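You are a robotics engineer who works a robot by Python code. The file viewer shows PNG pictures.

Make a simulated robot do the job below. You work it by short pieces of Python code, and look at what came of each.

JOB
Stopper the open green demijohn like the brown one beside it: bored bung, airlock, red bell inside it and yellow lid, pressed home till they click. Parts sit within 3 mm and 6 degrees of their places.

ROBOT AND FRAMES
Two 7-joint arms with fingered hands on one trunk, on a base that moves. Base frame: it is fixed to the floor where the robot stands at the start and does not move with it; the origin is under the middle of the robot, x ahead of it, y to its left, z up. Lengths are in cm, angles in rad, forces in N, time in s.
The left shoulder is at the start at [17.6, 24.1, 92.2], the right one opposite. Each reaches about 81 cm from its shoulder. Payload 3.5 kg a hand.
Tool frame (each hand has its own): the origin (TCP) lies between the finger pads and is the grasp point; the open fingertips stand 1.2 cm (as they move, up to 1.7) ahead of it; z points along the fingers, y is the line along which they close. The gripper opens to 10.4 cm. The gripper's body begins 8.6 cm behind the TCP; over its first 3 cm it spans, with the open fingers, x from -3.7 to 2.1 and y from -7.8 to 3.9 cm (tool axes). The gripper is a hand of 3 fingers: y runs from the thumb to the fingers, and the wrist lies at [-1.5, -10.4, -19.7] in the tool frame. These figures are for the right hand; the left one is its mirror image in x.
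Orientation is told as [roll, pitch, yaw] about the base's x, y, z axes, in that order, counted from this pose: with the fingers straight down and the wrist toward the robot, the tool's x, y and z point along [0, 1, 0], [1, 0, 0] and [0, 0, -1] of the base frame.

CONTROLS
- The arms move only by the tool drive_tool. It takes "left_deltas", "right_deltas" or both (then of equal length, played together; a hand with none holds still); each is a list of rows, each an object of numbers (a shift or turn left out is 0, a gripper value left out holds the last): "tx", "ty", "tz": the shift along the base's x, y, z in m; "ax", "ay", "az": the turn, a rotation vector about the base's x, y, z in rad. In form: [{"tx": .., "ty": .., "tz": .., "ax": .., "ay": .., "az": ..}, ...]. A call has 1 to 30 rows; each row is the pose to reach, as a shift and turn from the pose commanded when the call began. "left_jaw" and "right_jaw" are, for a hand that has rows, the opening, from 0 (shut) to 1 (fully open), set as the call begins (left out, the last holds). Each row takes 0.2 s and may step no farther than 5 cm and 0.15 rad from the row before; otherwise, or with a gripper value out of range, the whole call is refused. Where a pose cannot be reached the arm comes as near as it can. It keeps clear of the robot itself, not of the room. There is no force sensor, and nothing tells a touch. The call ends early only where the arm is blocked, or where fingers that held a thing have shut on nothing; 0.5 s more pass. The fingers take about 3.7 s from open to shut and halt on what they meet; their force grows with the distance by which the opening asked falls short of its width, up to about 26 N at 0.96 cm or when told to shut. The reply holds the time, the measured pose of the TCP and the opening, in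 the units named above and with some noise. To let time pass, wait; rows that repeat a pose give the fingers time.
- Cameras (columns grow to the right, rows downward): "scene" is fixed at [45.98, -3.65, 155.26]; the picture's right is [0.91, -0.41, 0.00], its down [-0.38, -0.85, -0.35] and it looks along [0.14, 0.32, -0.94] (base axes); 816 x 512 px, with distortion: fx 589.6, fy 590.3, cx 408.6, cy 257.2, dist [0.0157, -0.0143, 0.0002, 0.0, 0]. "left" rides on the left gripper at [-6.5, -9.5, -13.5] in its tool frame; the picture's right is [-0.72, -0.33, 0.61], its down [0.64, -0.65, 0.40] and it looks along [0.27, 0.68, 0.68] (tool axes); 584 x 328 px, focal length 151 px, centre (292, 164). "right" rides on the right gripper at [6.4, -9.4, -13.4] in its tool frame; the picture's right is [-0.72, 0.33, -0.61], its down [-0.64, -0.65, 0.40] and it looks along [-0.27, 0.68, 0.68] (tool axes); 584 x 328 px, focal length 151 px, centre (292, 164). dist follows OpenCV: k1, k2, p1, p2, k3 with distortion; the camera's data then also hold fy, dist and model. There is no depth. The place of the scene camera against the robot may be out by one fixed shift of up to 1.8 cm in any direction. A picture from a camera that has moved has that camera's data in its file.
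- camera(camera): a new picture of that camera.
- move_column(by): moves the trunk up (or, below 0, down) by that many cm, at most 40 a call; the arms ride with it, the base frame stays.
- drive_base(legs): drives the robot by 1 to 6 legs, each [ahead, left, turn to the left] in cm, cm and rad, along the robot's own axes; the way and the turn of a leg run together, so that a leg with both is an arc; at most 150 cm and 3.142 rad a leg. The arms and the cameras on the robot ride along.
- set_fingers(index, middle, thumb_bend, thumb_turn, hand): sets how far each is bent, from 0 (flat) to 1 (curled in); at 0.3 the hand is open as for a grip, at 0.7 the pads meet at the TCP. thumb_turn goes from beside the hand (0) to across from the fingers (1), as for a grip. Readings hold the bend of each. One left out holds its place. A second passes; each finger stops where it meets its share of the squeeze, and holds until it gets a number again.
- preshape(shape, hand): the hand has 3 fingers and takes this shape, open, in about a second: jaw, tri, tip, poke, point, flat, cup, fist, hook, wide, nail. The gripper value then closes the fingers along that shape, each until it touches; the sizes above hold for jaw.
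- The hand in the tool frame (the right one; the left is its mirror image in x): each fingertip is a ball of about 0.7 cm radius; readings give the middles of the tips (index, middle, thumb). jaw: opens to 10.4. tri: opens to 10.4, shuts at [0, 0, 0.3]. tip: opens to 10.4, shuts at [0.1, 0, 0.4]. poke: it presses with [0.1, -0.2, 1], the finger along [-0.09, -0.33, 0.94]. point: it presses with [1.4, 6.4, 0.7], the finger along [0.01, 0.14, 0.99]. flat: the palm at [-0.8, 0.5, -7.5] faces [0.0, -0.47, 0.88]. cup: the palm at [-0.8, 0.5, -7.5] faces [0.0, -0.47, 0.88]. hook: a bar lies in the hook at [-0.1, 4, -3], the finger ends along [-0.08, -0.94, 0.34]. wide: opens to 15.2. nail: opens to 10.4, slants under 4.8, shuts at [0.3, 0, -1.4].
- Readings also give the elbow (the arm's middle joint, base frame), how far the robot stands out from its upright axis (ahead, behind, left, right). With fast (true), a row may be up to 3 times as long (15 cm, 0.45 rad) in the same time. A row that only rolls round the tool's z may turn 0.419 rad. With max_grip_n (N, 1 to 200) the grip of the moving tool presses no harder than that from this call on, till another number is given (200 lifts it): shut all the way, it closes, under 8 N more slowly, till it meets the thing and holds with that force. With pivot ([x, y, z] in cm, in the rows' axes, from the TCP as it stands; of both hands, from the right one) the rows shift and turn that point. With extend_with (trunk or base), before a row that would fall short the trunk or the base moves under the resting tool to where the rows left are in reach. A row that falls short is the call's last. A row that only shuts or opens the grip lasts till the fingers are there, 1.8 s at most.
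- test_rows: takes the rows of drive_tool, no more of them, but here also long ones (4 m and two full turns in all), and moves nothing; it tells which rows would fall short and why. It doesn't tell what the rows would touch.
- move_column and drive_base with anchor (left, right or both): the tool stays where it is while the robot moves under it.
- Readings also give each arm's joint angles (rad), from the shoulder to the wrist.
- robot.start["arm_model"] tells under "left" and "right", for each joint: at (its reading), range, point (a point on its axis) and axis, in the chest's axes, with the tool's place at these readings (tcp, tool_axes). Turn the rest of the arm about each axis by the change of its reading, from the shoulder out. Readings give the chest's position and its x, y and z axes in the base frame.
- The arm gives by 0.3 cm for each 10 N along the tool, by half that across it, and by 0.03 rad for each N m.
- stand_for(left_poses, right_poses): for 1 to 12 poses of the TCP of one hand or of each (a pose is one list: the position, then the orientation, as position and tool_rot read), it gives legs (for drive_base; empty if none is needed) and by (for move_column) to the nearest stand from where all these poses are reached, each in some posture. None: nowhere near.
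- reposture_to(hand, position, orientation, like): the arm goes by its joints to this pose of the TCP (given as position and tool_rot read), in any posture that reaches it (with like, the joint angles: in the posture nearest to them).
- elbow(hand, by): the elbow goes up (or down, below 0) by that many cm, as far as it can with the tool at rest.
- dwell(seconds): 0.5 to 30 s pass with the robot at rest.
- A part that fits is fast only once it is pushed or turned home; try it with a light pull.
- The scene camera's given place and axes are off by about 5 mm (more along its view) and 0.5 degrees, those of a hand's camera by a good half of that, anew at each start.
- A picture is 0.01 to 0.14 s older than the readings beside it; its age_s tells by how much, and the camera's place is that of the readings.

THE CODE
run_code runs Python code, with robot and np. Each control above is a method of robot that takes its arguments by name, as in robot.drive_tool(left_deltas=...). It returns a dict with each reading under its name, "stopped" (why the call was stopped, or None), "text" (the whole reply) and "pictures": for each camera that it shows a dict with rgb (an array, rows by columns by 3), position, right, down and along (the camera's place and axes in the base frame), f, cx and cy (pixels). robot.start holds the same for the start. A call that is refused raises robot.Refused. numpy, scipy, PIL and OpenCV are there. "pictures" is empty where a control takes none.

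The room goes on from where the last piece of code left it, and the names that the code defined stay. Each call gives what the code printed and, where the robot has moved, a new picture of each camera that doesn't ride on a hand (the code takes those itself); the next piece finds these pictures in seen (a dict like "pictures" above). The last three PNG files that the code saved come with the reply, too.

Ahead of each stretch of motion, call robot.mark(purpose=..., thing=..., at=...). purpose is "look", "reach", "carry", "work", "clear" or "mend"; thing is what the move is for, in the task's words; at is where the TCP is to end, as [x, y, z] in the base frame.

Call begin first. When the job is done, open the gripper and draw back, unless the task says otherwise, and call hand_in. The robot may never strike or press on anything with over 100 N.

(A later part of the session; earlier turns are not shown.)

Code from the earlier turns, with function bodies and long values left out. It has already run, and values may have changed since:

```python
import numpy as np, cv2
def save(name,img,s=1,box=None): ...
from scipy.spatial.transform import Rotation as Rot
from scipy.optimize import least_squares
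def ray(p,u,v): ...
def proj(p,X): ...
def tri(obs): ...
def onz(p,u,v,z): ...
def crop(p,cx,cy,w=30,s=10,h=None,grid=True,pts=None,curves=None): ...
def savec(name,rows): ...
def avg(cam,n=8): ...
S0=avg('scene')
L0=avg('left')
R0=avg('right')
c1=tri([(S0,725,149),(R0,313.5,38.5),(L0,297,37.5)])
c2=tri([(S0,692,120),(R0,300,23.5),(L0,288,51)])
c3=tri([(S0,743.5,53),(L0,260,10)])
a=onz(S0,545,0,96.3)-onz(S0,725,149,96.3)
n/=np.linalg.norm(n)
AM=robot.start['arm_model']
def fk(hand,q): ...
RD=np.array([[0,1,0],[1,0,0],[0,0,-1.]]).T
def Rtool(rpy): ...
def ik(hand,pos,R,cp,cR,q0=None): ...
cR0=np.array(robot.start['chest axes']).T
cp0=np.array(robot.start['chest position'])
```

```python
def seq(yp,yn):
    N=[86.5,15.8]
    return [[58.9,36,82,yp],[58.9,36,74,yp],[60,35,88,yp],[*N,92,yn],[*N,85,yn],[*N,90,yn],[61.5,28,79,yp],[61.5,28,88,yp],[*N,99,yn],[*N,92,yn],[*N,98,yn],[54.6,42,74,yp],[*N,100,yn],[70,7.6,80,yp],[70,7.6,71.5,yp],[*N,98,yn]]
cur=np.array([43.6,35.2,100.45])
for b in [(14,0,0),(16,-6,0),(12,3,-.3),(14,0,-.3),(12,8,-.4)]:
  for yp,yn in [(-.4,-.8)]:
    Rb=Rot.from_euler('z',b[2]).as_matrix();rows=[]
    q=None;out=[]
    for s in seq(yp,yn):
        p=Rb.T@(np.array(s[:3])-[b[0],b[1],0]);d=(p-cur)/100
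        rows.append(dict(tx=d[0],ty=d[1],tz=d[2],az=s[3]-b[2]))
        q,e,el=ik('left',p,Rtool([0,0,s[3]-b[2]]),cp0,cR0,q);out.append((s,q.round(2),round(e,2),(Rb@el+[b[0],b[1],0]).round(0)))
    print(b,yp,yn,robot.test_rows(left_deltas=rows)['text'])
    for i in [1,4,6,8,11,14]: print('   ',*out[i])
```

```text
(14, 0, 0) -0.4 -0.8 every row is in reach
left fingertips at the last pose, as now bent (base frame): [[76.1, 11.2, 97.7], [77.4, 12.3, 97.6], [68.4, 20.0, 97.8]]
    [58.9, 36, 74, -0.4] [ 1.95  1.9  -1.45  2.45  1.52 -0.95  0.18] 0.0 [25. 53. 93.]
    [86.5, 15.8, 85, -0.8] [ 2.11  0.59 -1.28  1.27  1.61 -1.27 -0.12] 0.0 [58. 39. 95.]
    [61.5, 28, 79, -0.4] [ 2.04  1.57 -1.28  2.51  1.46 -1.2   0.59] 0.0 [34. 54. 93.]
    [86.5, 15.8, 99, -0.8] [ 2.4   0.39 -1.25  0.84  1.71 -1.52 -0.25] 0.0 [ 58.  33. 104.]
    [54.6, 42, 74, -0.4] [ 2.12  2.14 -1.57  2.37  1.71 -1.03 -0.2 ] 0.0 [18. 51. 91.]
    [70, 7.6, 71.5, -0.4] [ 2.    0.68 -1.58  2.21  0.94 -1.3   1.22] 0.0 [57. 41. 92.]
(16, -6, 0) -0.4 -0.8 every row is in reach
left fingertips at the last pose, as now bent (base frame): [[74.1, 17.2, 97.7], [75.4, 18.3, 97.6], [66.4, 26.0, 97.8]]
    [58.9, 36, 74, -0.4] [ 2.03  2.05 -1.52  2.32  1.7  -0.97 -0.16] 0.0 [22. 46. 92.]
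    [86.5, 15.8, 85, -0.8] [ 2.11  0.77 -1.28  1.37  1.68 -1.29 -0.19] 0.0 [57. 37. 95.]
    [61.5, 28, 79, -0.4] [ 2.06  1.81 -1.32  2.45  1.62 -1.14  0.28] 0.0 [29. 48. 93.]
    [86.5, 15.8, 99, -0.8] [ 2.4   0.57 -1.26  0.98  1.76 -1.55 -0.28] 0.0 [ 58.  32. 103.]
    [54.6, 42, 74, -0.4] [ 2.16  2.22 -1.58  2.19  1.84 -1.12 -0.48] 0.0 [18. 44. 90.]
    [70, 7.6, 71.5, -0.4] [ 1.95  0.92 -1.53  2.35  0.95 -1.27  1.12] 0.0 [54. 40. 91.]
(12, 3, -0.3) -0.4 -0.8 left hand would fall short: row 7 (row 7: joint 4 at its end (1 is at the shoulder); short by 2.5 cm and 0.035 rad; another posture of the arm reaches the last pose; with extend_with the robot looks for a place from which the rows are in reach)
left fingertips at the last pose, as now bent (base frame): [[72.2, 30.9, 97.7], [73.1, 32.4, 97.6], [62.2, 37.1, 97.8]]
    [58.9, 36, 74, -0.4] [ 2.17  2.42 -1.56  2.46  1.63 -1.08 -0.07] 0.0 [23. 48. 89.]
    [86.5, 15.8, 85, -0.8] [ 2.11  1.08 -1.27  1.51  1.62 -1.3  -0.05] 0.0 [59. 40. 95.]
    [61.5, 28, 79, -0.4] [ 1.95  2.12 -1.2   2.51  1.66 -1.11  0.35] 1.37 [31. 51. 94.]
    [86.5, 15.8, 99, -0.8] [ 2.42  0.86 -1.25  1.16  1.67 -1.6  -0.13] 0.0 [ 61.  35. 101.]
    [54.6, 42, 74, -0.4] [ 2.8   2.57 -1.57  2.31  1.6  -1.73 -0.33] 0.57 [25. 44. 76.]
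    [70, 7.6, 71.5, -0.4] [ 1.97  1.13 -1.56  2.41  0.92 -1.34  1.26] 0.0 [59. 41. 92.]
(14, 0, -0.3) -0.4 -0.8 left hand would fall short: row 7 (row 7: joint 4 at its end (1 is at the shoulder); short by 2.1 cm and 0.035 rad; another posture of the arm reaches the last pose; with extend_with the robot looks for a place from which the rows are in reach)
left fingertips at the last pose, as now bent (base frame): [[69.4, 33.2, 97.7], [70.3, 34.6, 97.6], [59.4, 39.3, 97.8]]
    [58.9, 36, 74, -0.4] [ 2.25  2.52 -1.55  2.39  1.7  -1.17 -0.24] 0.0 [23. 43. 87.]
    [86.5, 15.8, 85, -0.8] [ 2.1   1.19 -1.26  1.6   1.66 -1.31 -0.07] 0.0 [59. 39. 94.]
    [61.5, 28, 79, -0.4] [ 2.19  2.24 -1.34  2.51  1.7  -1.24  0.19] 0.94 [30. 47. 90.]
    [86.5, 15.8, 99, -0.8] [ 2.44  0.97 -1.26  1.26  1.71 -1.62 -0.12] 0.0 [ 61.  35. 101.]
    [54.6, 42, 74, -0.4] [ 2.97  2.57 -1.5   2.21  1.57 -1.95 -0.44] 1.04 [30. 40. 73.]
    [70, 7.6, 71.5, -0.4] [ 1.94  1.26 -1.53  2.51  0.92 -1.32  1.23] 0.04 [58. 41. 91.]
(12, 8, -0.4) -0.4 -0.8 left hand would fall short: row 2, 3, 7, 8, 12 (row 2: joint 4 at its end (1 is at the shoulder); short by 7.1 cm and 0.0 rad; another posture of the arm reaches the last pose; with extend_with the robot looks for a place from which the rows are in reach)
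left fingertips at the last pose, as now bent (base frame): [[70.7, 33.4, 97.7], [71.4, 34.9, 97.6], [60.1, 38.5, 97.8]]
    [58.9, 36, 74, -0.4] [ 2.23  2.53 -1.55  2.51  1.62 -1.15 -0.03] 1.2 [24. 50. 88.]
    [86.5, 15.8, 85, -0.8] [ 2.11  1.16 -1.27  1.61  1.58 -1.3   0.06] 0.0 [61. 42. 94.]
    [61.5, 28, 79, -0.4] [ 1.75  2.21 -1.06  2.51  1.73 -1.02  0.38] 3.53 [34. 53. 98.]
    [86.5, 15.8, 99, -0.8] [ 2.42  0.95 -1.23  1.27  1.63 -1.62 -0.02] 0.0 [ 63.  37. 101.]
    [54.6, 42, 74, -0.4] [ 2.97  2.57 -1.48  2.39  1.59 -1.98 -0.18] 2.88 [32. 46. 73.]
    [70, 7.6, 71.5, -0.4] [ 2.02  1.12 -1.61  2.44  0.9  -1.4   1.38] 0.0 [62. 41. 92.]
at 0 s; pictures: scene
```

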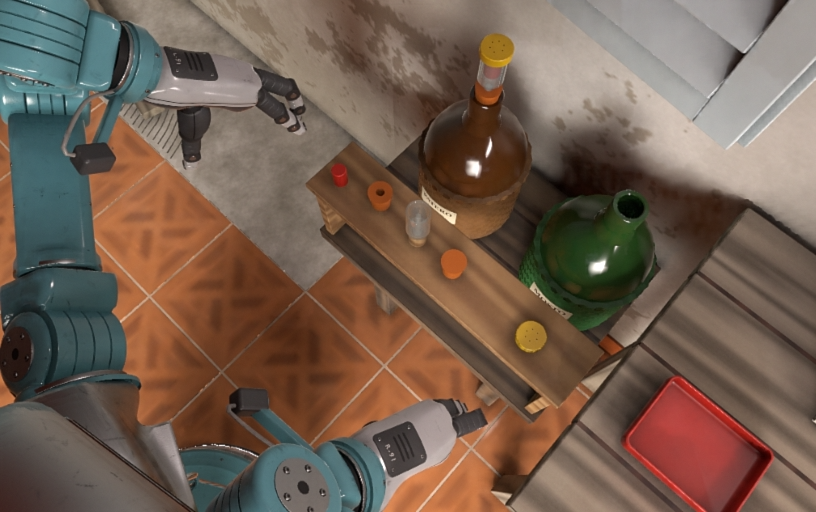

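```python
b=(17,-9,0);rows=[]
for s in seq(-.4,-.8):
    d=(np.array(s[:3])-[b[0],b[1],0]-cur)/100; rows.append(dict(tx=d[0],ty=d[1],tz=d[2],az=s[3]))
t=robot.test_rows(left_deltas=rows)['text'];print(t)
print('table near corner',onz(L0,520,28,78.7),onz(S0,505,511,78.7))
if t.startswith('every'):
    robot.mark(purpose='reach',thing='bored bung',at=[58.9,36,74.3])
    r=robot.drive_base(legs=[[17,-9,0]]);print(r['text'])
    ST=r
    S1=avg('scene',4);L1=avg('left',4);R1=avg('right',4)
    save('l.png',L1['rgb'],2);save('r.png',R1['rgb'],2)
    for p in (L1,R1):print({k:v for k,v in p.items() if k!='rgb'})
```

```text
every row is in reach
left fingertips at the last pose, as now bent (base frame): [[73.1, 20.2, 97.7], [74.4, 21.3, 97.6], [65.4, 29.0, 97.8]]
table near corner [ 56.00883684 -10.83690534  78.7       ] [ 55.13641601 -11.30278198  78.7       ]
t: 1.8
left_position: [60.74, 26.3, 100.32]
left_tool_rot: [0.0, -0.001, 0.0]
left_opening: 10.39
left_shape: jaw
left_bend: [0.3, 0.3, 0.3, 0.97]
left_fingertips: [[-0.64, 5.78, 0.27], [1.14, 5.96, 0.41], [0.1, -5.89, 0.21]]
left_joint angles: [2.555, 1.321, -0.969, 2.082, 1.799, -2.011, 0.803]
left_elbow: [42.18, 43.65, 98.74]
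right_position: [64.31, -8.26, 93.91]
right_tool_rot: [0.001, 0.001, 0.0]
right_opening: 10.35
right_shape: jaw
right_bend: [0.3, 0.3, 0.3, 0.97]
right_fingertips: [[0.64, 5.77, 0.36], [-0.99, 5.9, 0.33], [0.04, -5.88, 0.19]]
right_joint angles: [2.431, 0.157, -1.152, 1.963, -1.658, 2.007, -1.405]
right_elbow: [61.95, -35.22, 105.16]
trunk travel left (down, up): [-2.5, 72.9]
robot x, y, heading: [16.91, -9.06, 0.003]
stands out: [54.9, 24.0, 59.7, 33.0]
chest position: [32.86, -8.89, 93.1]
chest axes: [[0.8985, -0.0001, -0.439], [0.0001, 1.0, 0.0001], [0.439, -0.0001, 0.8985]]
{'position': array([ 51.11,  19.7 , 113.62]), 'right': array([-0.3259, -0.718 , -0.615 ]), 'down': array([-0.6527,  0.6415, -0.403 ]), 'along': array([ 0.6839,  0.2701, -0.6777]), 'f': 150.8, 'cx': 292.0, 'cy': 164.0, 'age_s': 0.031}
{'position': array([ 54.97,  -1.65, 107.31]), 'right': array([ 0.3264, -0.7199,  0.6126]), 'down': array([-0.6528, -0.6404, -0.4047]), 'along': array([ 0.6836, -0.2678, -0.6789]), 'f': 150.8, 'cx': 292.0, 'cy': 164.0, 'age_s': 0.045}
at 2 s; pictures: scene, l.png, r.png
```

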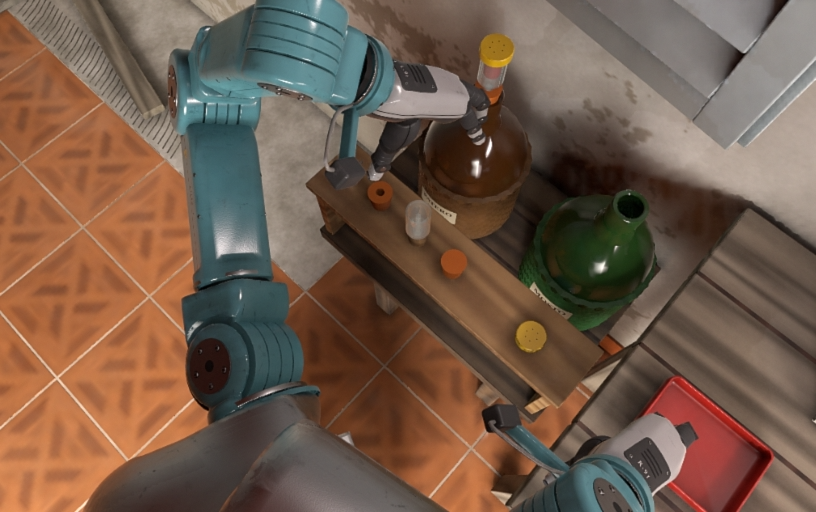

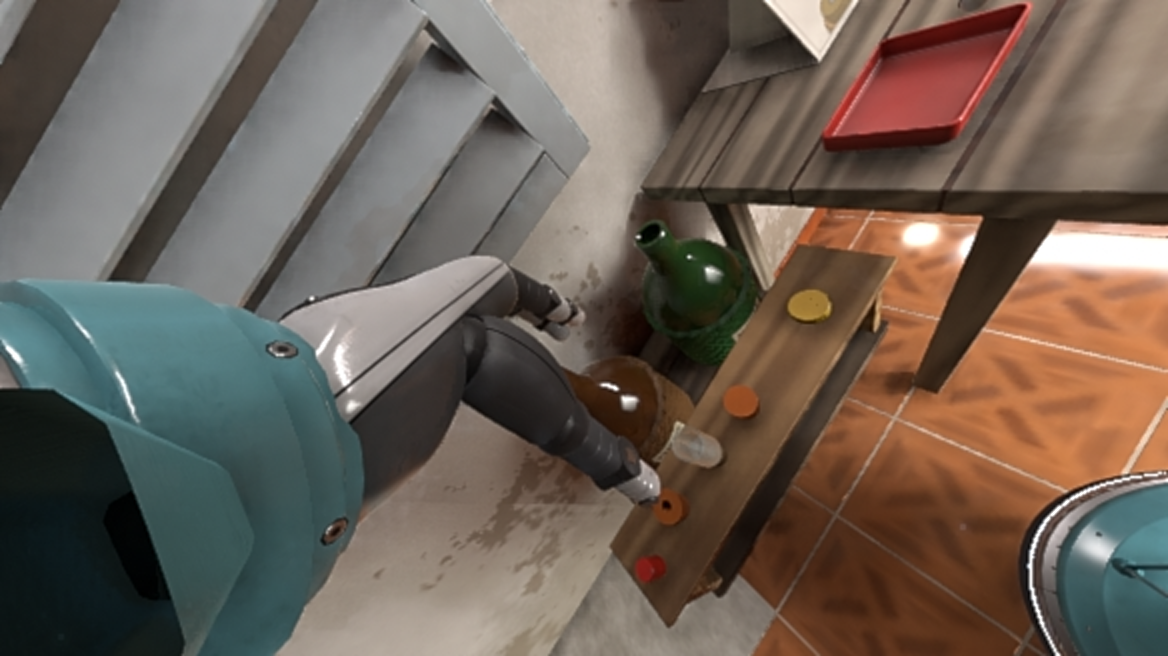

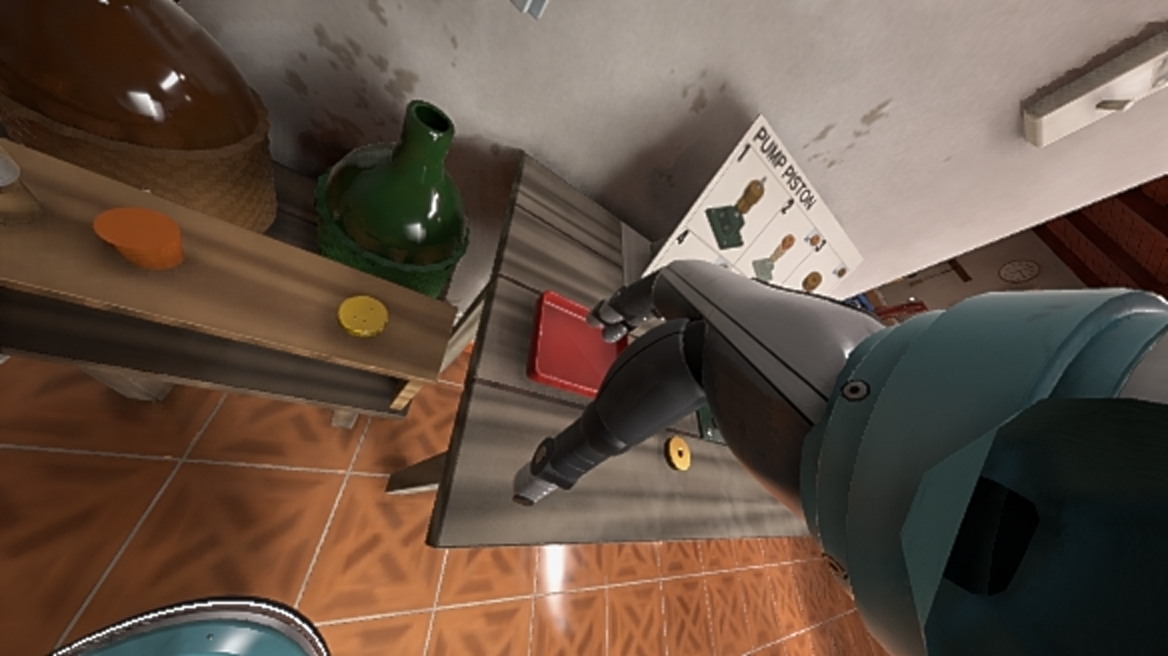

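```python
CMD={'p':np.array([60.65,26.2,100.4]),'R':Rtool([0,0,0])}
LOG=[]
def brief(r):
    print('t',r['t'],'stopped',r['stopped'],'cmd',CMD['p'].round(2),'pos',r['left_position'],'rot',r['left_tool_rot'],'open',r['left_opening'],'tips',r['left_fingertips'],'bend',r['left_bend'],'q',r['left_joint angles'],'chest',r['chest position'],r['chest axes'][0])
    p,R=fkw(r);print('   fk',p.round(2),Rot.from_matrix(R@RD.T).as_euler('xyz').round(4))
CP=np.array([32.9,-9.0,93.15])
def fkw(r):
    p,R,_=fk('left',np.array(r['left_joint angles']));return CP+cR0@p,cR0@R
def path_pts(pts,blend):
    pts=[np.array(p,float) for p in pts];out=[pts[0]]
    for i in range(1,len(pts)-1):
        a,b,c=pts[i-1],pts[i],pts[i+1];la=np.linalg.norm(b-a);lc=np.linalg.norm(c-b)
        ra=min(blend,la*.5);rc=min(blend,lc*.5)
        s=b+(a-b)/la*ra;e=b+(c-b)/lc*rc
        for t in np.linspace(0,1,12): out.append((1-t)**2*s+2*t*(1-t)*b+t*t*e)
    out.append(pts[-1]);return np.array(out)
def go(way,yaw=None,rpy=None,jaw=None,v=3.0,n=None,blend=4,hold=0,test=False,**kw):
    global ST
    way=np.atleast_2d(np.array(way,float))
    pp=path_pts([CMD['p'],*way],blend);s=np.r_[0,np.cumsum(np.linalg.norm(np.diff(pp,axis=0),axis=1))]
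    R1_=CMD['R'] if (yaw is None and rpy is None) else Rtool(rpy if rpy is not None else [0,0,yaw])
    rv=Rot.from_matrix(R1_@CMD['R'].T).as_rotvec()
    if n is None: n=int(max(2,np.ceil(s[-1]/v),np.ceil(np.linalg.norm(rv)/0.09)))
    rows=[]
    for i in range(1,n+1):
        t=i/n;u=3*t*t-2*t**3
        p=np.array([np.interp(u*s[-1],s,pp[:,k]) for k in range(3)]) if s[-1]>1e-9 else pp[-1]
        d=(p-CMD['p'])/100;a=rv*u
        rows.append(dict(tx=float(d[0]),ty=float(d[1]),tz=float(d[2]),ax=float(a[0]),ay=float(a[1]),az=float(a[2])))
    rows+= [rows[-1]]*hold
    if test: print(robot.test_rows(left_deltas=rows)['text']);return
    if jaw is not None: kw['left_jaw']=float(jaw)
    r=robot.drive_tool(left_deltas=rows,**kw)
    CMD['p']=way[-1].copy();CMD['R']=R1_;ST=r;LOG.append((CMD['p'].copy(),CMD['R'].copy(),{k:v for k,v in r.items() if k!='pictures'}))
    brief(r)
    if r['stopped']: print(r['text'])
    return r
def grip(jaw,n=1,**kw):
    global ST
    r=robot.drive_tool(left_deltas=[{'tx':0.}]*n,left_jaw=float(jaw),**kw);ST=r
    LOG.append((CMD['p'].copy(),CMD['R'].copy(),{k:v for k,v in r.items() if k!='pictures'}));brief(r);return r
SN={}
def snap(name,n=4):
    d={'S':avg('scene',n),'L':avg('left',n),'R':avg('right',n),'st':{k:v for k,v in ST.items() if k!='pictures'},'p':CMD['p'].copy(),'Rt':CMD['R'].copy()}
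    SN[name]=d;return d
SN['0']={'S':S0,'L':L0,'R':R0,'st':robot.start,'p':CMD['p']-[17,-9,0],'Rt':CMD['R'].copy()}
SN['1']={'S':S1,'L':L1,'R':R1,'st':ST,'p':CMD['p'].copy(),'Rt':CMD['R'].copy()}
go([[58.9,36,81]],yaw=-.4,jaw=.58)
d=snap('2');save('l.png',d['L']['rgb'],2)
```

```text
t 3.8 stopped None cmd [58.9 36.  81. ] pos [58.91, 35.85, 80.79] rot [-0.006, -0.002, -0.402] open 6.1 tips [[-0.58, 3.75, 0.43], [1.04, 3.75, 0.35], [0.06, -3.79, 0.26]] bend [0.47, 0.47, 0.46, 1.0] q [2.313, 2.03, -1.429, 2.197, 1.841, -1.332, -0.201] chest [32.98, -9.04, 93.02] [0.8984, -0.0001, -0.4392]
   fk [58.92 35.92 81.07] [-0.0024 -0.0046 -0.3982]
at 4 s; pictures: scene, l.png
```

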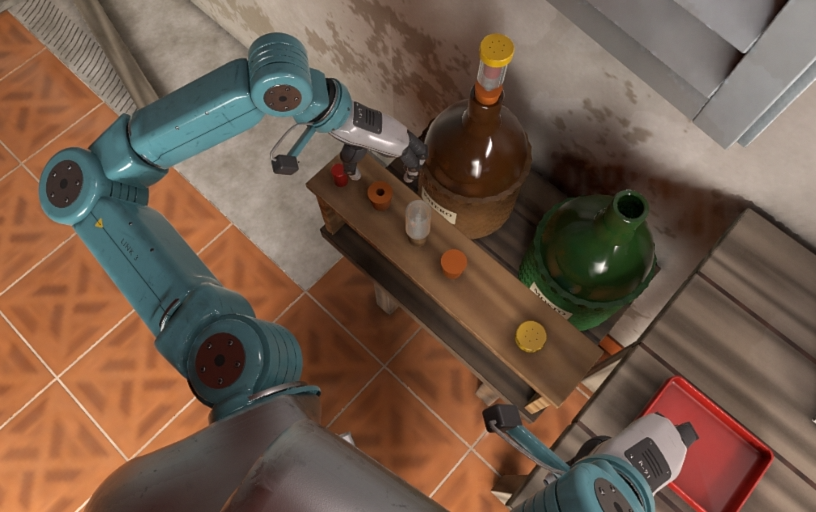

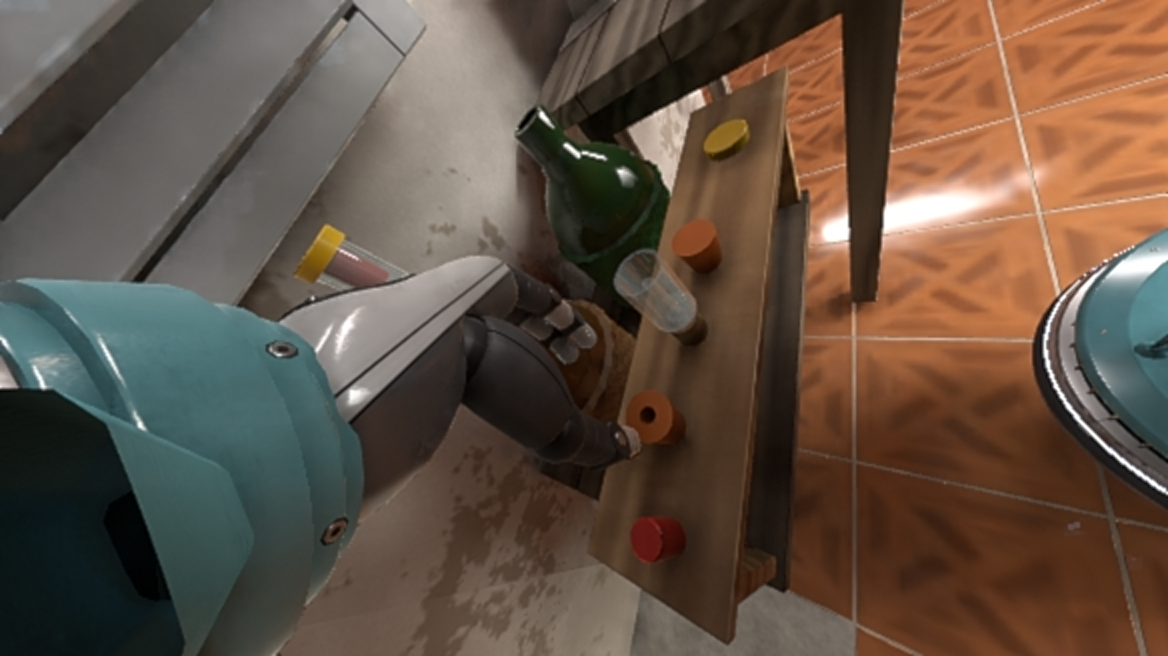

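```python
from scipy.ndimage import map_coordinates, gaussian_filter1d
from scipy.spatial import ConvexHull
# objects: x,y,ztop,rtop,zbot,rbot
OBJ={'bell':[54.6,42.05,74.4,1.2,70.3,1.2],'bung':[58.9,35.95,74.5,1.95,70.3,1.5],'solid':[64.3,21.5,74.5,1.95,70.3,1.5],'lid':[70.1,7.55,71.8,2.25,70.3,2.25],
'bore':[58.9,35.95,74.5,.62,74.5,.62],'neck':[86.5,15.8,84.5,1.75,84.5,1.75],'blid':[77.5,39.3,94.0,2.25,92.6,2.25],'lock':[61.5,28.2,80.6,1.75,74.3,1.75]}
FLAT={'bore','neck'}
CAL={'S':np.zeros(6),'L':np.zeros(6),'R':np.zeros(6),'pp':np.zeros(2)}
PN={}
def cam(sn,c,cal=None,pn=None):
    cal=cal or CAL;pn=PN if pn is None else pn
    p=SN[sn][c];Rc=np.array([p['right'],p['down'],p['along']]).T
    U,_,Vt=np.linalg.svd(Rc);Rc=U@Vt
    e=cal[c]+(pn.get((sn,c),0) if c!='S' else 0)
    R2=Rc@Rot.from_rotvec(e[3:]).as_matrix()
    q=dict(p);q['position']=p['position']+Rc@e[:3];q['right'],q['down'],q['along']=R2.T
    if c!='S': q['cx']=p['cx']+cal['pp'][0];q['cy']=p['cy']+cal['pp'][1]
    return q
TH=np.linspace(0,2*np.pi,72,endpoint=False);CS=np.stack([np.cos(TH),np.sin(TH),0*TH],1)
def opts(o): return np.vstack([CS*o[3]+[o[0],o[1],o[2]],CS*o[5]+[o[0],o[1],o[4]]])
def hull_samples(uv,step=1.5):
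    h=uv[ConvexHull(uv).vertices];h=np.vstack([h,h[:1]]);d=np.diff(h,axis=0);l=np.linalg.norm(d,axis=1);s=np.r_[0,np.cumsum(l)]
    t=np.arange(0,s[-1],step);i=np.searchsorted(s,t,side='right')-1
    pts=h[i]+d[i]*((t-s[i])/l[i])[:,None];nn=np.stack([d[i,1],-d[i,0]],1)/l[i,None]
    return pts,nn
def edges(img,pts,nn,rad=2.0,thr=8):
    ts=np.arange(-rad-1,rad+1.01,.1);xy=pts[:,None,:]+ts[None,:,None]*nn[:,None,:]
    x0,y0=np.maximum(np.floor(xy.reshape(-1,2).min(0)).astype(int)-6,0);x1,y1=np.ceil(xy.reshape(-1,2).max(0)).astype(int)+6
    sub=img[y0:y1,x0:x1].astype(float)
    pr=np.stack([map_coordinates(sub[...,k],[xy[...,1]-y0,xy[...,0]-x0],order=3,mode='nearest') for k in range(3)],-1)
    g=np.linalg.norm(gaussian_filter1d(pr,4,axis=1,order=1),axis=2)*10
    g=g[:,10:-10];tt=ts[10:-10];j=g.argmax(1);gm=g.max(1)
    ok=(j>0)&(j<len(tt)-1)&(gm>thr)
    return (pts+tt[j][:,None]*nn)[ok],nn[ok],gm[ok]
def sil_res(uv,e,nn): return (e*nn).sum(1)-(nn@uv.T).max(1)
VIS={('0','S'):['bell','bung','solid','lid','bore','neck','blid','lock'],
('0','L'):['bell','bung','solid','lid','neck','blid','lock'],('0','R'):['bell','bung','solid','lid','bore','neck','lock'],
('1','L'):['bell','solid','lid','neck','lock'],('1','R'):['solid','lid','neck'],('2','L'):['bell','bung','solid','lid','bore','blid','lock']}
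def measure(rad):
    E=[]
    for (sn,c),names in VIS.items():
        q=cam(sn,c)
        for nme in names:
            pts,nn=hull_samples(proj(q,opts(OBJ[nme])))
            e,n2,g=edges(q['rgb'],pts,nn,min(rad,1.5) if nme=='bore' else rad)
            E.append((sn,c,nme,e,n2,g))
    return E
PTS=[]  # (sn,c,tool point,u,v,sigma)
def toolpose(sn,pn=None):
    q=cam(sn,'L',{**CAL,'L':np.zeros(6)},pn);Rc=np.array([q['right'],q['down'],q['along']]).T
    Rt=Rc@MR.T;return q['position']-Rt@MP,Rt
# nominal mount from the pictures
Ms=[];Mp=[]
for sn in SN:
    p=SN[sn]['L'];Rt=Rtool(SN[sn]['st']['left_tool_rot']);Ms.append(Rt.T@np.array([p['right'],p['down'],p['along']]).T);Mp.append(Rt.T@(p['position']-SN[sn]['st']['left_position']))
print(np.round(Ms,4),np.round(Mp,2))
U,_,Vt=np.linalg.svd(np.mean(Ms,0));MR=U@Vt;MP=np.array([-6.5,-9.5,-13.5])
def bundle(E,verbose=True):
    names=list(OBJ);pk=[k for k in VIS if k[1]!='S']
    for k in pk: PN.setdefault(k,np.zeros(6))
    x0=np.r_[CAL['S'],CAL['L'],CAL['R'],CAL['pp'],np.concatenate([PN[k] for k in pk]),np.concatenate([OBJ[n] for n in names])]
    def un(x):
        cal={'S':x[:6],'L':x[6:12],'R':x[12:18],'pp':x[18:20]};pn={k:x[20+6*i:26+6*i] for i,k in enumerate(pk)};o=20+6*len(pk)
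        return cal,pn,{n:x[o+6*i:o+6*i+6] for i,n in enumerate(names)}
    def f(x):
        cal,pn,ob=un(x);cs={k:cam(*k,cal,pn) for k in VIS};P3={n:opts(ob[n]) for n in names};res=[]
        for sn,c,n,e,nn,g in E:
            r=sil_res(proj(cs[sn,c],P3[n]),e,nn)/.3
            res.append(np.sign(r)*np.sqrt(np.log1p(r*r))*(.2 if n.startswith('lock') else .45))
        res+=[cal['S']/np.r_[[1.]*3,[.007]*3],cal['L']/np.r_[[.2]*3,[.004]*3],cal['R']/np.r_[[.2]*3,[.004]*3],(cal['pp']+.3)/.3]
        res+=[pn[k]/np.r_[[.1]*3,[.0015]*3] for k in pk]
        res.append(np.array(CONS(ob))/.02)
        return np.concatenate(res)
    s=least_squares(f,x0,x_scale='jac',max_nfev=15)
    cal,pn,ob=un(s.x);CAL.update(cal);PN.update(pn);OBJ.update(ob)
    if verbose:
        sd=un(np.sqrt(np.diag(np.linalg.pinv(s.jac.T@s.jac))))
        for k in cal: print(k,cal[k].round(4),sd[0][k].round(4))
        for k in pn: print(k,pn[k].round(4))
        for k in ob: print(k,ob[k].round(2),sd[2][k].round(2))
def CONS(o):
    c=[]
    for n in FLAT: c+=[o[n][2]-o[n][4],o[n][3]-o[n][5]]
    c+=list(o['bore'][:3]-o['bung'][:3])+list(o['solid'][2:]-o['bung'][2:])
    c+=[o['bell'][4]-o['bung'][4],o['lid'][4]-o['bung'][4],o['bell'][3]-o['bell'][5],o['lid'][3]-o['lid'][5],o['blid'][3]-o['blid'][5],o['lock'][3]-o['lock'][5]]
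    return c
np.set_printoptions(suppress=True,linewidth=160)
import time;t0=time.time()
for rad in [2.5,2,1.5]:
    E=measure(rad);bundle(E,rad==1.5)
print(time.time()-t0)
def show(keys,name='a.png',w=20,s=5):
    rows=[]
    for k in keys:
        q=cam(*k);row=[]
        for n in VIS[k]:
            uv=proj(q,opts(OBJ[n]));m=uv.mean(0);row.append(crop(q,m[0],m[1],w,s,grid=False,curves=[uv[::3]]))
        rows.append(row)
    savec(name,rows)
show(list(VIS))
```

```text
[[[-0.7189  0.6414  0.2678]
  [-0.3271 -0.6521  0.6839]
  [ 0.6133  0.404   0.6787]]

 [[-0.718   0.6415  0.2701]
  [-0.3265 -0.6531  0.6832]
  [ 0.6147  0.4023  0.6784]]

 [[-0.7187  0.6404  0.2711]
  [-0.3248 -0.6539  0.6834]
  [ 0.6149  0.403   0.678 ]]] [[ -6.56  -9.55 -13.4 ]
 [ -6.6   -9.62 -13.31]
 [ -6.54  -9.65 -13.54]]
S [-0.4677 -0.534   1.516  -0.0032  0.0036 -0.0001] [0.306  0.3824 0.2676 0.0041 0.0032 0.0028]
L [-0.0436 -0.0179  0.0657 -0.0003 -0.0009 -0.0009] [0.16   0.1602 0.149  0.0024 0.0028 0.0025]
R [-0.0366  0.1153 -0.1922 -0.0023 -0.0043 -0.0016] [0.1578 0.1621 0.1538 0.0032 0.0027 0.0027]
pp [-0.3583 -0.3417] [0.2575 0.2681]
('0', 'L') [ 0.0358 -0.0081  0.0353 -0.      0.0001  0.0003]
('0', 'R') [-0.0118  0.0579 -0.0069 -0.0005 -0.0004 -0.0004]
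('1', 'L') [ 0.035  -0.042  -0.0742  0.0003  0.0005 -0.0004]
('1', 'R') [ 0.0026 -0.0291 -0.0411  0.0002 -0.0002  0.0002]
('2', 'L') [-0.0817  0.0454  0.0554 -0.0003 -0.0007 -0.    ]
bell [54.54 42.3  74.02  1.11 70.51  1.11] [0.17 0.2  0.23 0.01 0.24 0.02]
bung [58.82 36.17 74.14  1.88 70.51  1.42] [0.17 0.18 0.22 0.01 0.24 0.03]
solid [64.17 21.58 74.14  1.88 70.51  1.42] [0.17 0.16 0.22 0.01 0.24 0.03]
lid [69.92  7.71 71.74  2.13 70.51  2.13] [0.18 0.17 0.24 0.02 0.24 0.02]
bore [58.82 36.17 74.13  0.62 74.13  0.62] [0.17 0.18 0.22 0.03 0.22 0.02]
neck [86.14 15.96 84.46  1.71 84.46  1.71] [0.23 0.18 0.22 0.02 0.22 0.03]
blid [76.95 39.13 94.07  2.11 92.86  2.11] [0.2  0.19 0.19 0.02 0.19 0.02]
lock [61.52 28.35 80.25  1.8  74.38  1.8 ] [0.17 0.17 0.21 0.03 0.25 0.03]
4.834219694137573
at 4 s; pictures: a.png
```

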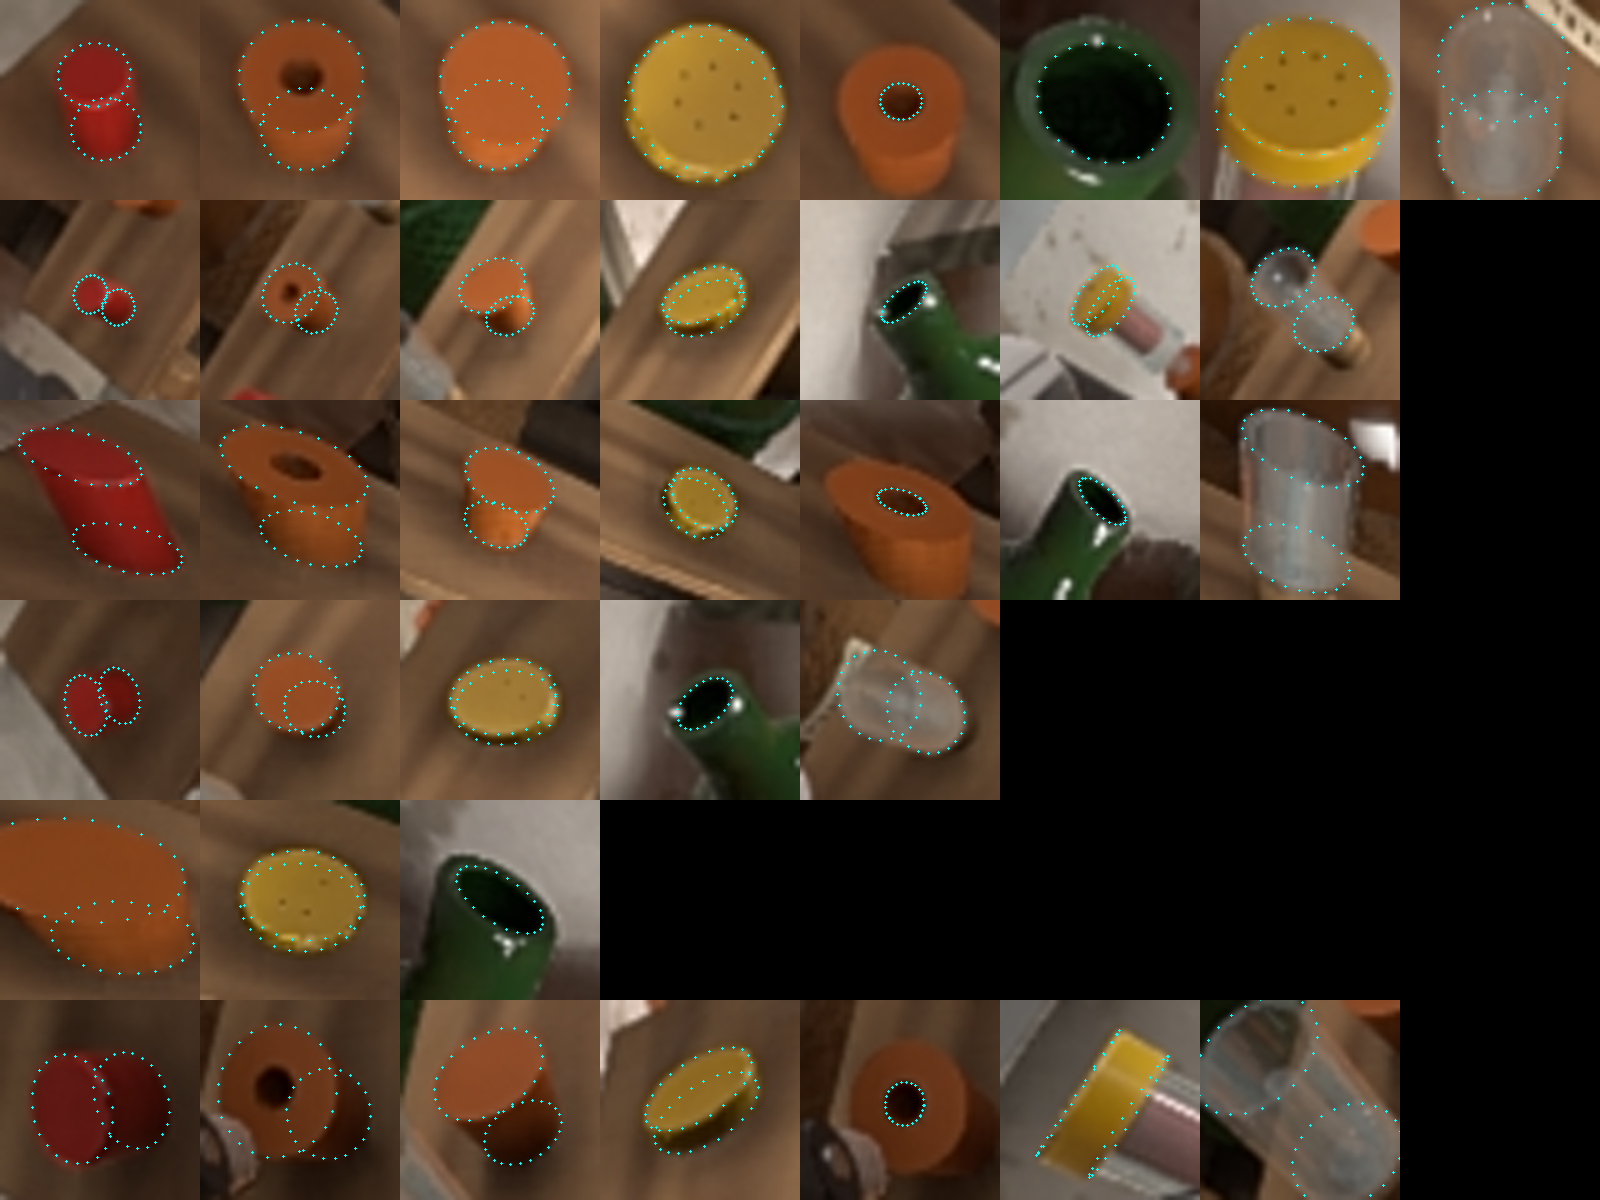

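```python
def ballcurves(q,sn):
    p,Rt=toolpose(sn);cs=[]
    for t in SN[sn]['st']['left_fingertips']:
        c=p+Rt@t;v=c-q['position'];v/=np.linalg.norm(v);a=np.cross(v,[0,0,1]);a/=np.linalg.norm(a);b=np.cross(v,a)
        cs.append(proj(q,c+.7*(np.outer(CS[::3,0],a)+np.outer(CS[::3,1],b))))
    return cs
def gam(q,g=.7):
    q=dict(q);q['rgb']=(255*(q['rgb']/255.)**g).astype(np.uint8);return q
rows=[]
for sn in ['1','2']:
    row=[]
    for c in 'LS':
        q=cam(sn,c);m=proj(q,toolpose(sn)[0])[0];row.append(crop(gam(q),m[0],m[1],45,8,h=55 if sn=='1' else 45,curves=ballcurves(q,sn)))
    rows.append(row)
savec('a.png',rows)
print(toolpose('2'))
q=cam('2','L');savec('b.png',[[crop(gam(q),330,150,32,12),crop(gam(q),178,130,35,12,h=25)]])
```

```text
(array([58.84072533, 35.98479547, 80.83767885]), array([[ 0.3894054 ,  0.92106631,  0.00054304],
       [ 0.92105385, -0.38939691, -0.00546379],
       [-0.00482105,  0.0026278 , -0.99998493]]))
at 4 s; pictures: a.png, b.png
```

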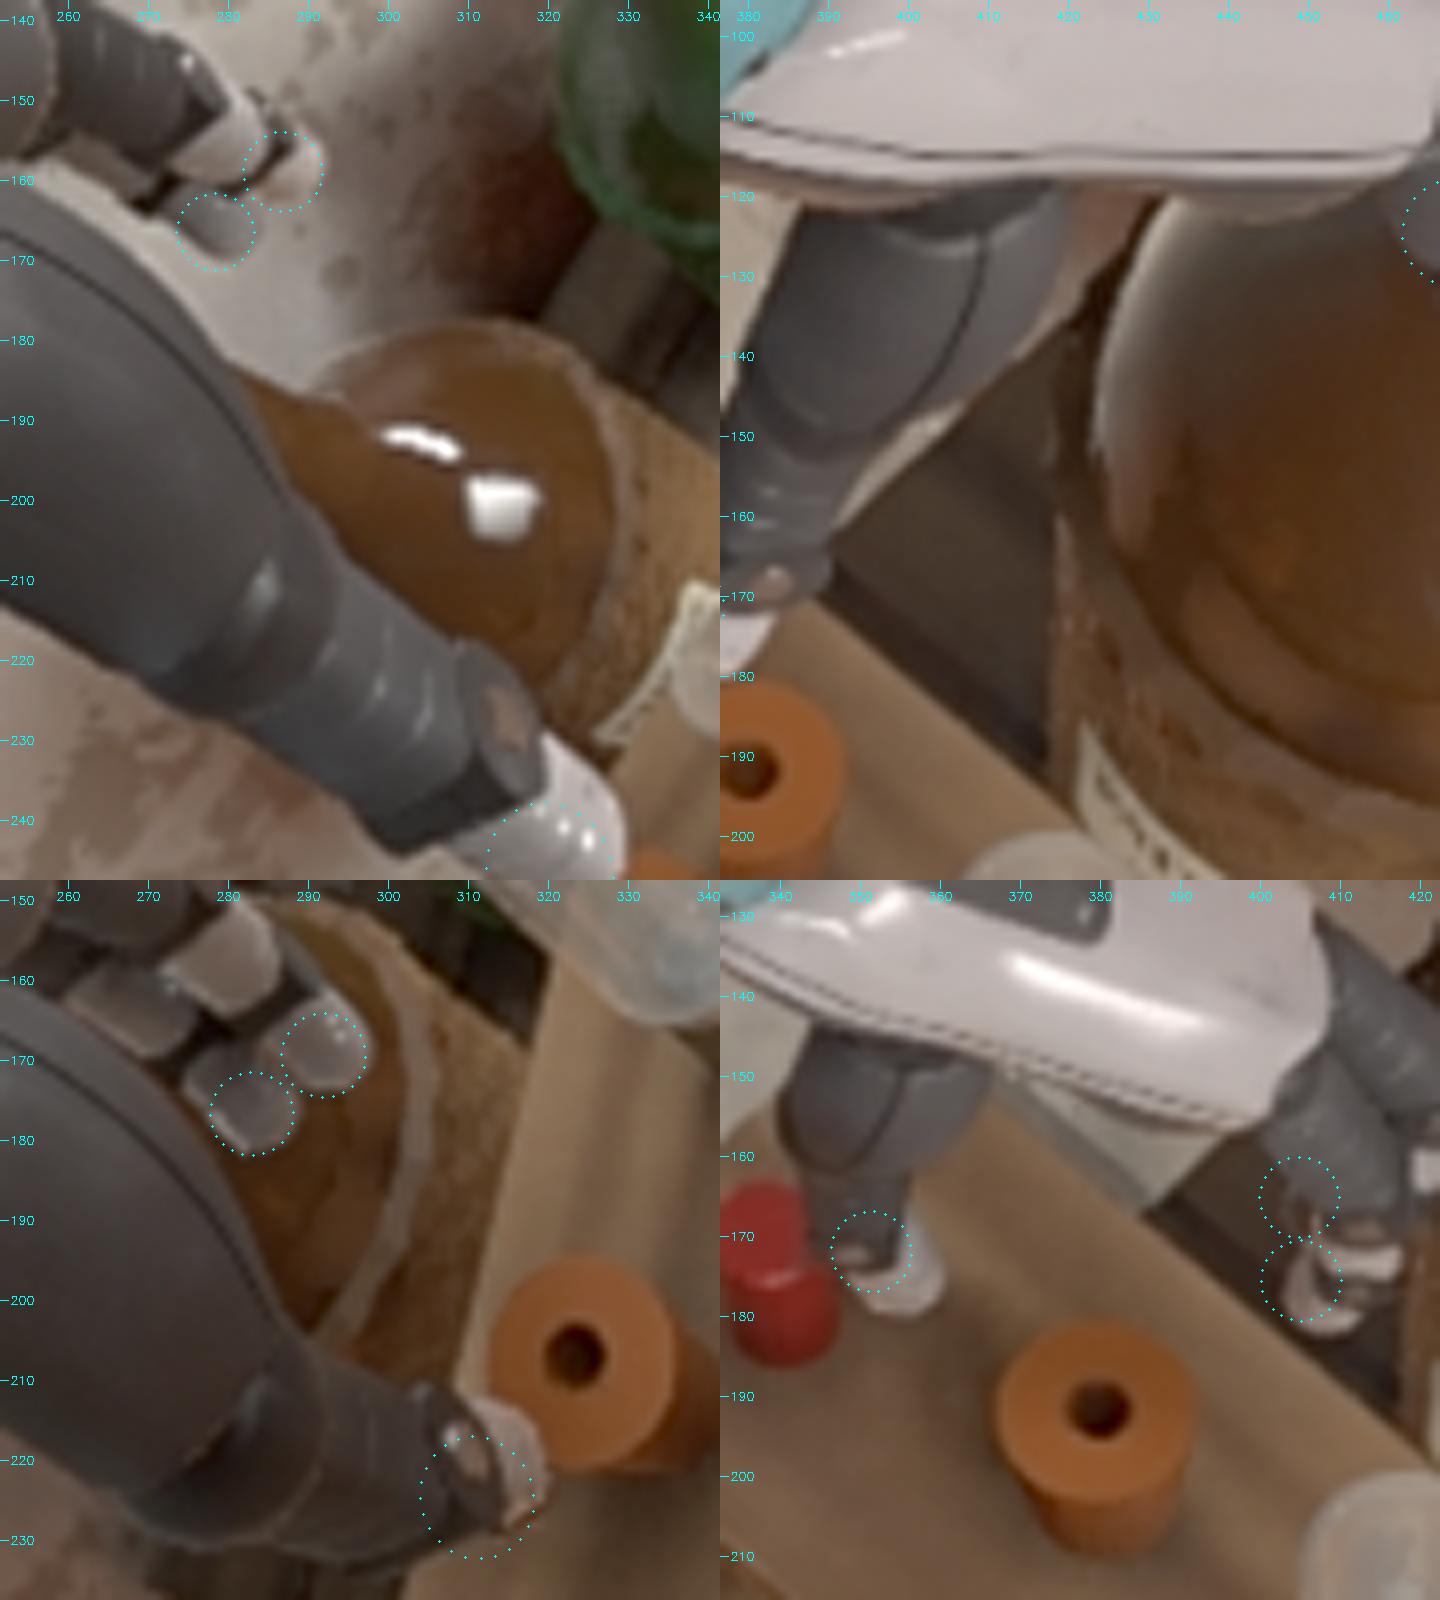

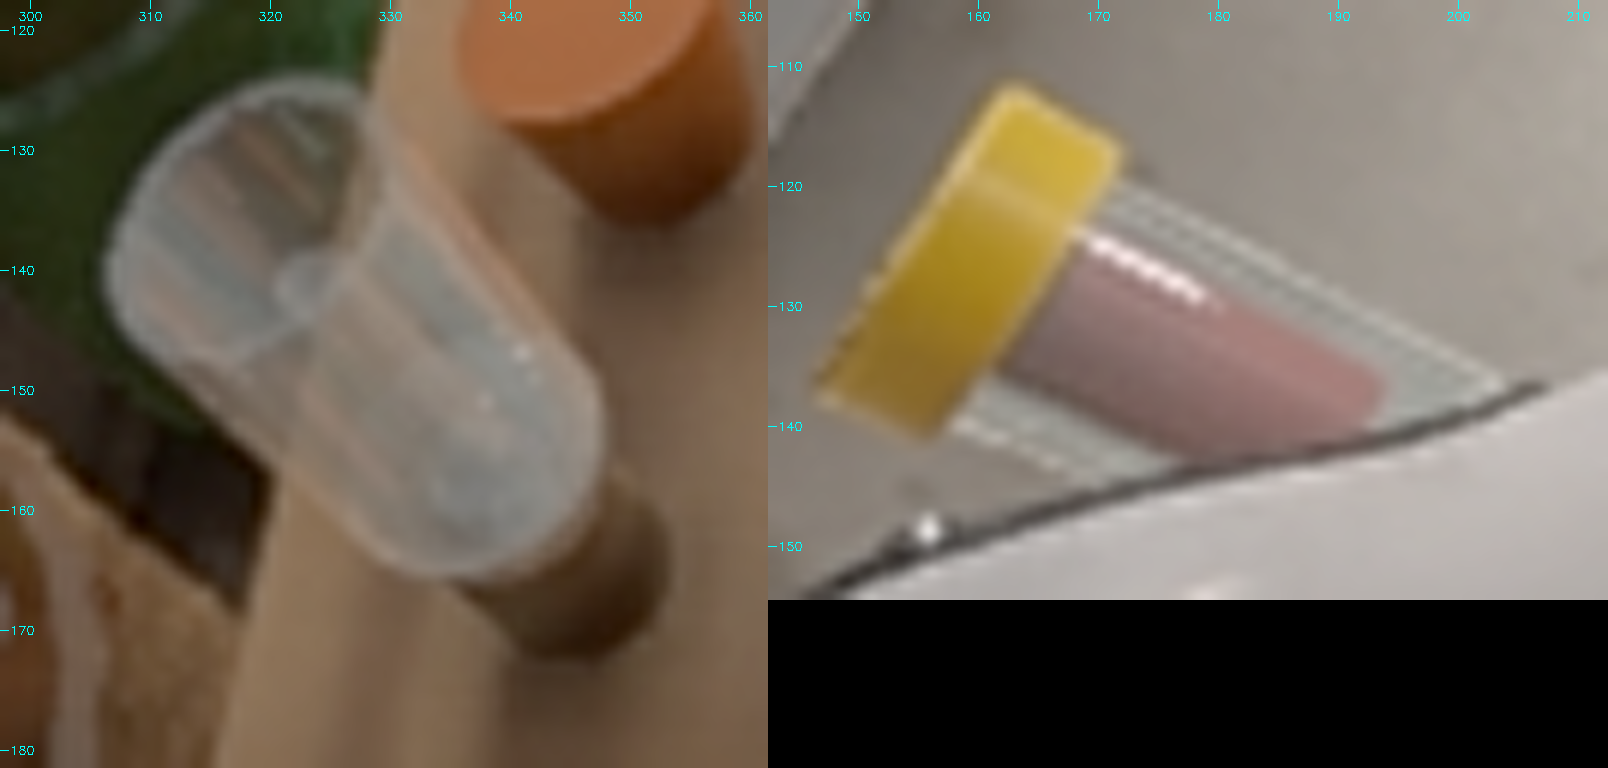

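```python
def intool(sn,X):
    p,Rt=toolpose(sn);return Rt.T@(np.array(X)-p)
X,e=tri([(cam('2','L'),312.7,219.5),(cam('2','S'),355.7,175)]);print(intool('2',X),e)
X,e=tri([(cam('2','L'),292,169),(cam('2','S'),407.7,177.2)]);print(intool('2',X),e)
d=snap('2b');print(np.abs(d['L']['rgb'].astype(int)-SN['2']['L']['rgb'])[150:240,270:330].max(), d['L']['position'],SN['2']['L']['position'])
rows=[]
for sn in ['0','1','2b']:
    q=cam(sn,'S');m=proj(q,toolpose(sn)[0])[0];rows.append([crop(gam(q),m[0],m[1]-10,80,7,h=38,curves=ballcurves(q,sn))])
savec('a.png',rows)
```

```text
[-0.10637843 -3.23330113  0.80851835] [array([ 0.2, -0. ]), array([ 0. , -0.1])]
[-0.54233035  4.11710488  0.80358537] [array([ 0.6, -0.2]), array([ 0.1, -0.6])]
7 [47.48 33.69 94.35] [47.48 33.69 94.35]
at 4 s; pictures: a.png
```

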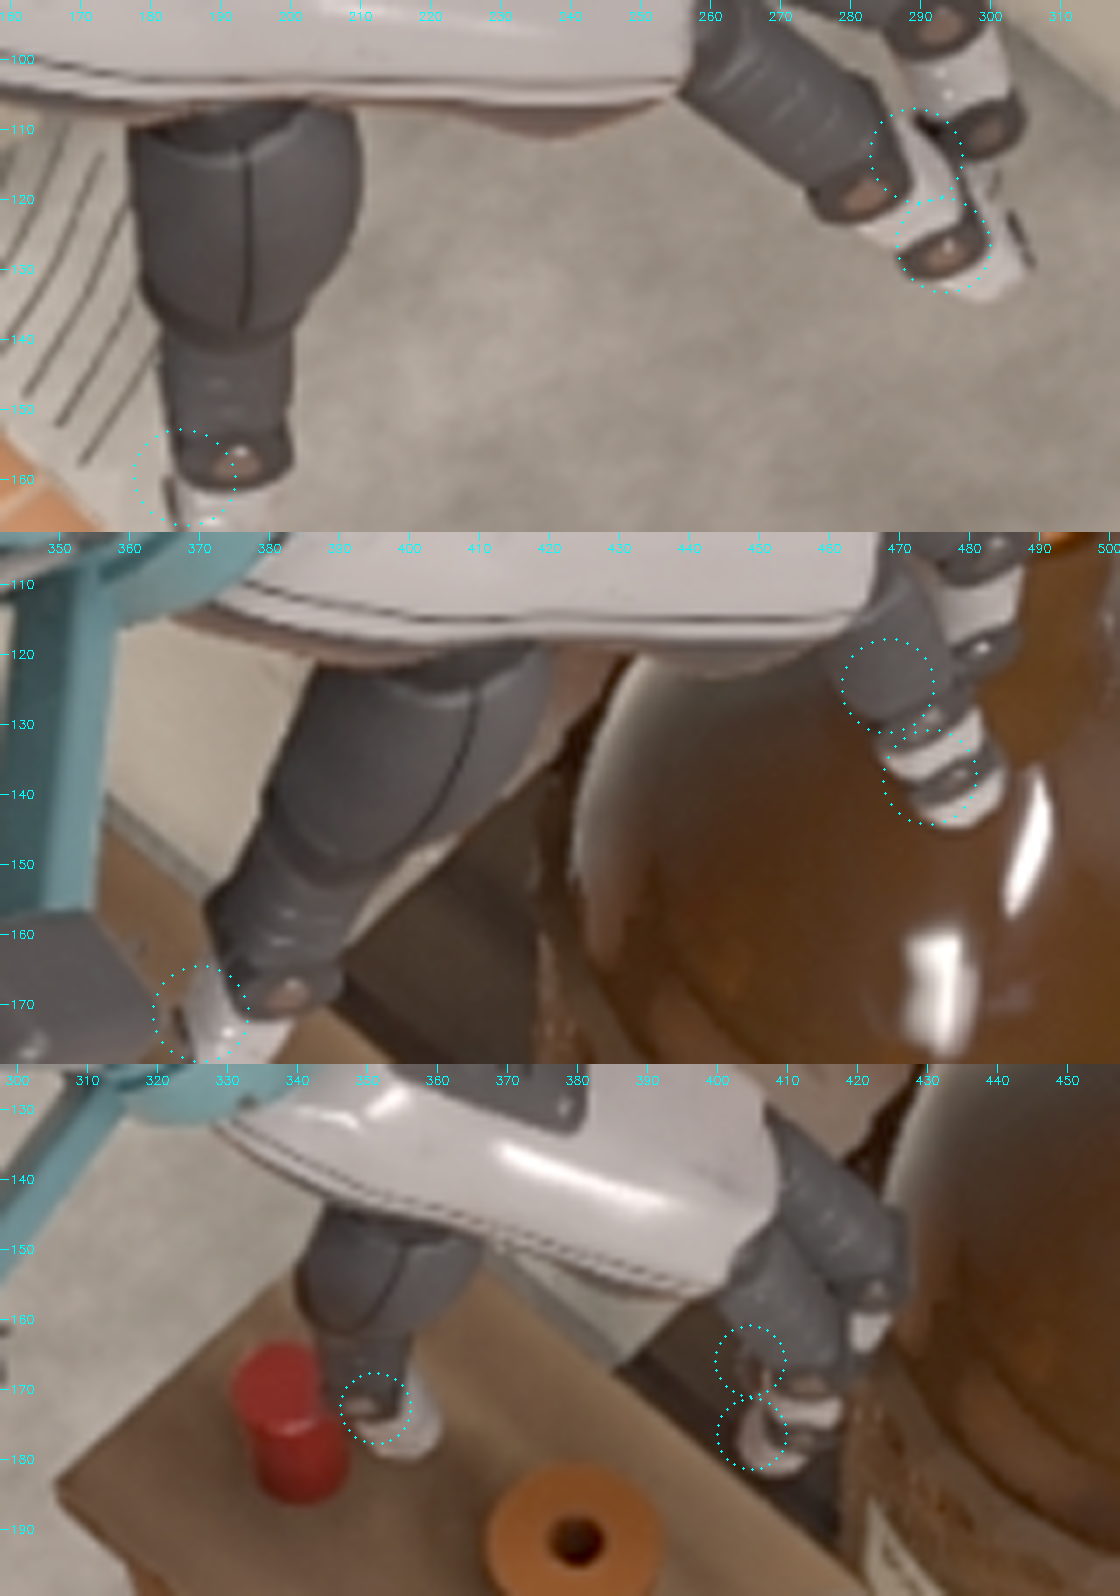

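```python
rows=[]
for sn,c in [('0','S'),('1','S'),('2','S')]:
    q=cam(sn,c);p,Rt=toolpose(sn);row=[]
    for i in (0,2):
        m=proj(q,p+Rt@SN[sn]['st']['left_fingertips'][i])[0];print(sn,c,i,m.round(1));row.append(crop(gam(q),m[0],m[1],16,12,curves=ballcurves(q,sn)))
    q=cam(sn,'L')
    for i in (0,2):
        m=proj(q,p+Rt@SN[sn]['st']['left_fingertips'][i])[0];print(sn,'L',i,m.round(1));row.append(crop(gam(q),m[0],m[1],16,12,curves=ballcurves(q,sn)))
    print(sn,'L',1,proj(q,p+Rt@SN[sn]['st']['left_fingertips'][1]).round(1))
    rows.append(row)
savec('a.png',rows)
```

```text
0 S 0 [293.4 126.6]
0 S 2 [184.9 159.7]
0 L 0 [286.9 159. ]
0 L 2 [320.2 246.6]
0 L 1 [[278.5 166.5]]
1 S 0 [474.4 137.6]
1 S 2 [370.2 171.4]
1 L 0 [286.9 159. ]
1 L 2 [320.2 246.6]
1 L 1 [[278.5 166.5]]
2 S 0 [405.1 175.6]
2 S 2 [351.4 172. ]
2 L 0 [292.  169.5]
2 L 2 [311.1 224.6]
2 L 1 [[283.  176.8]]
at 4 s; pictures: a.png
```

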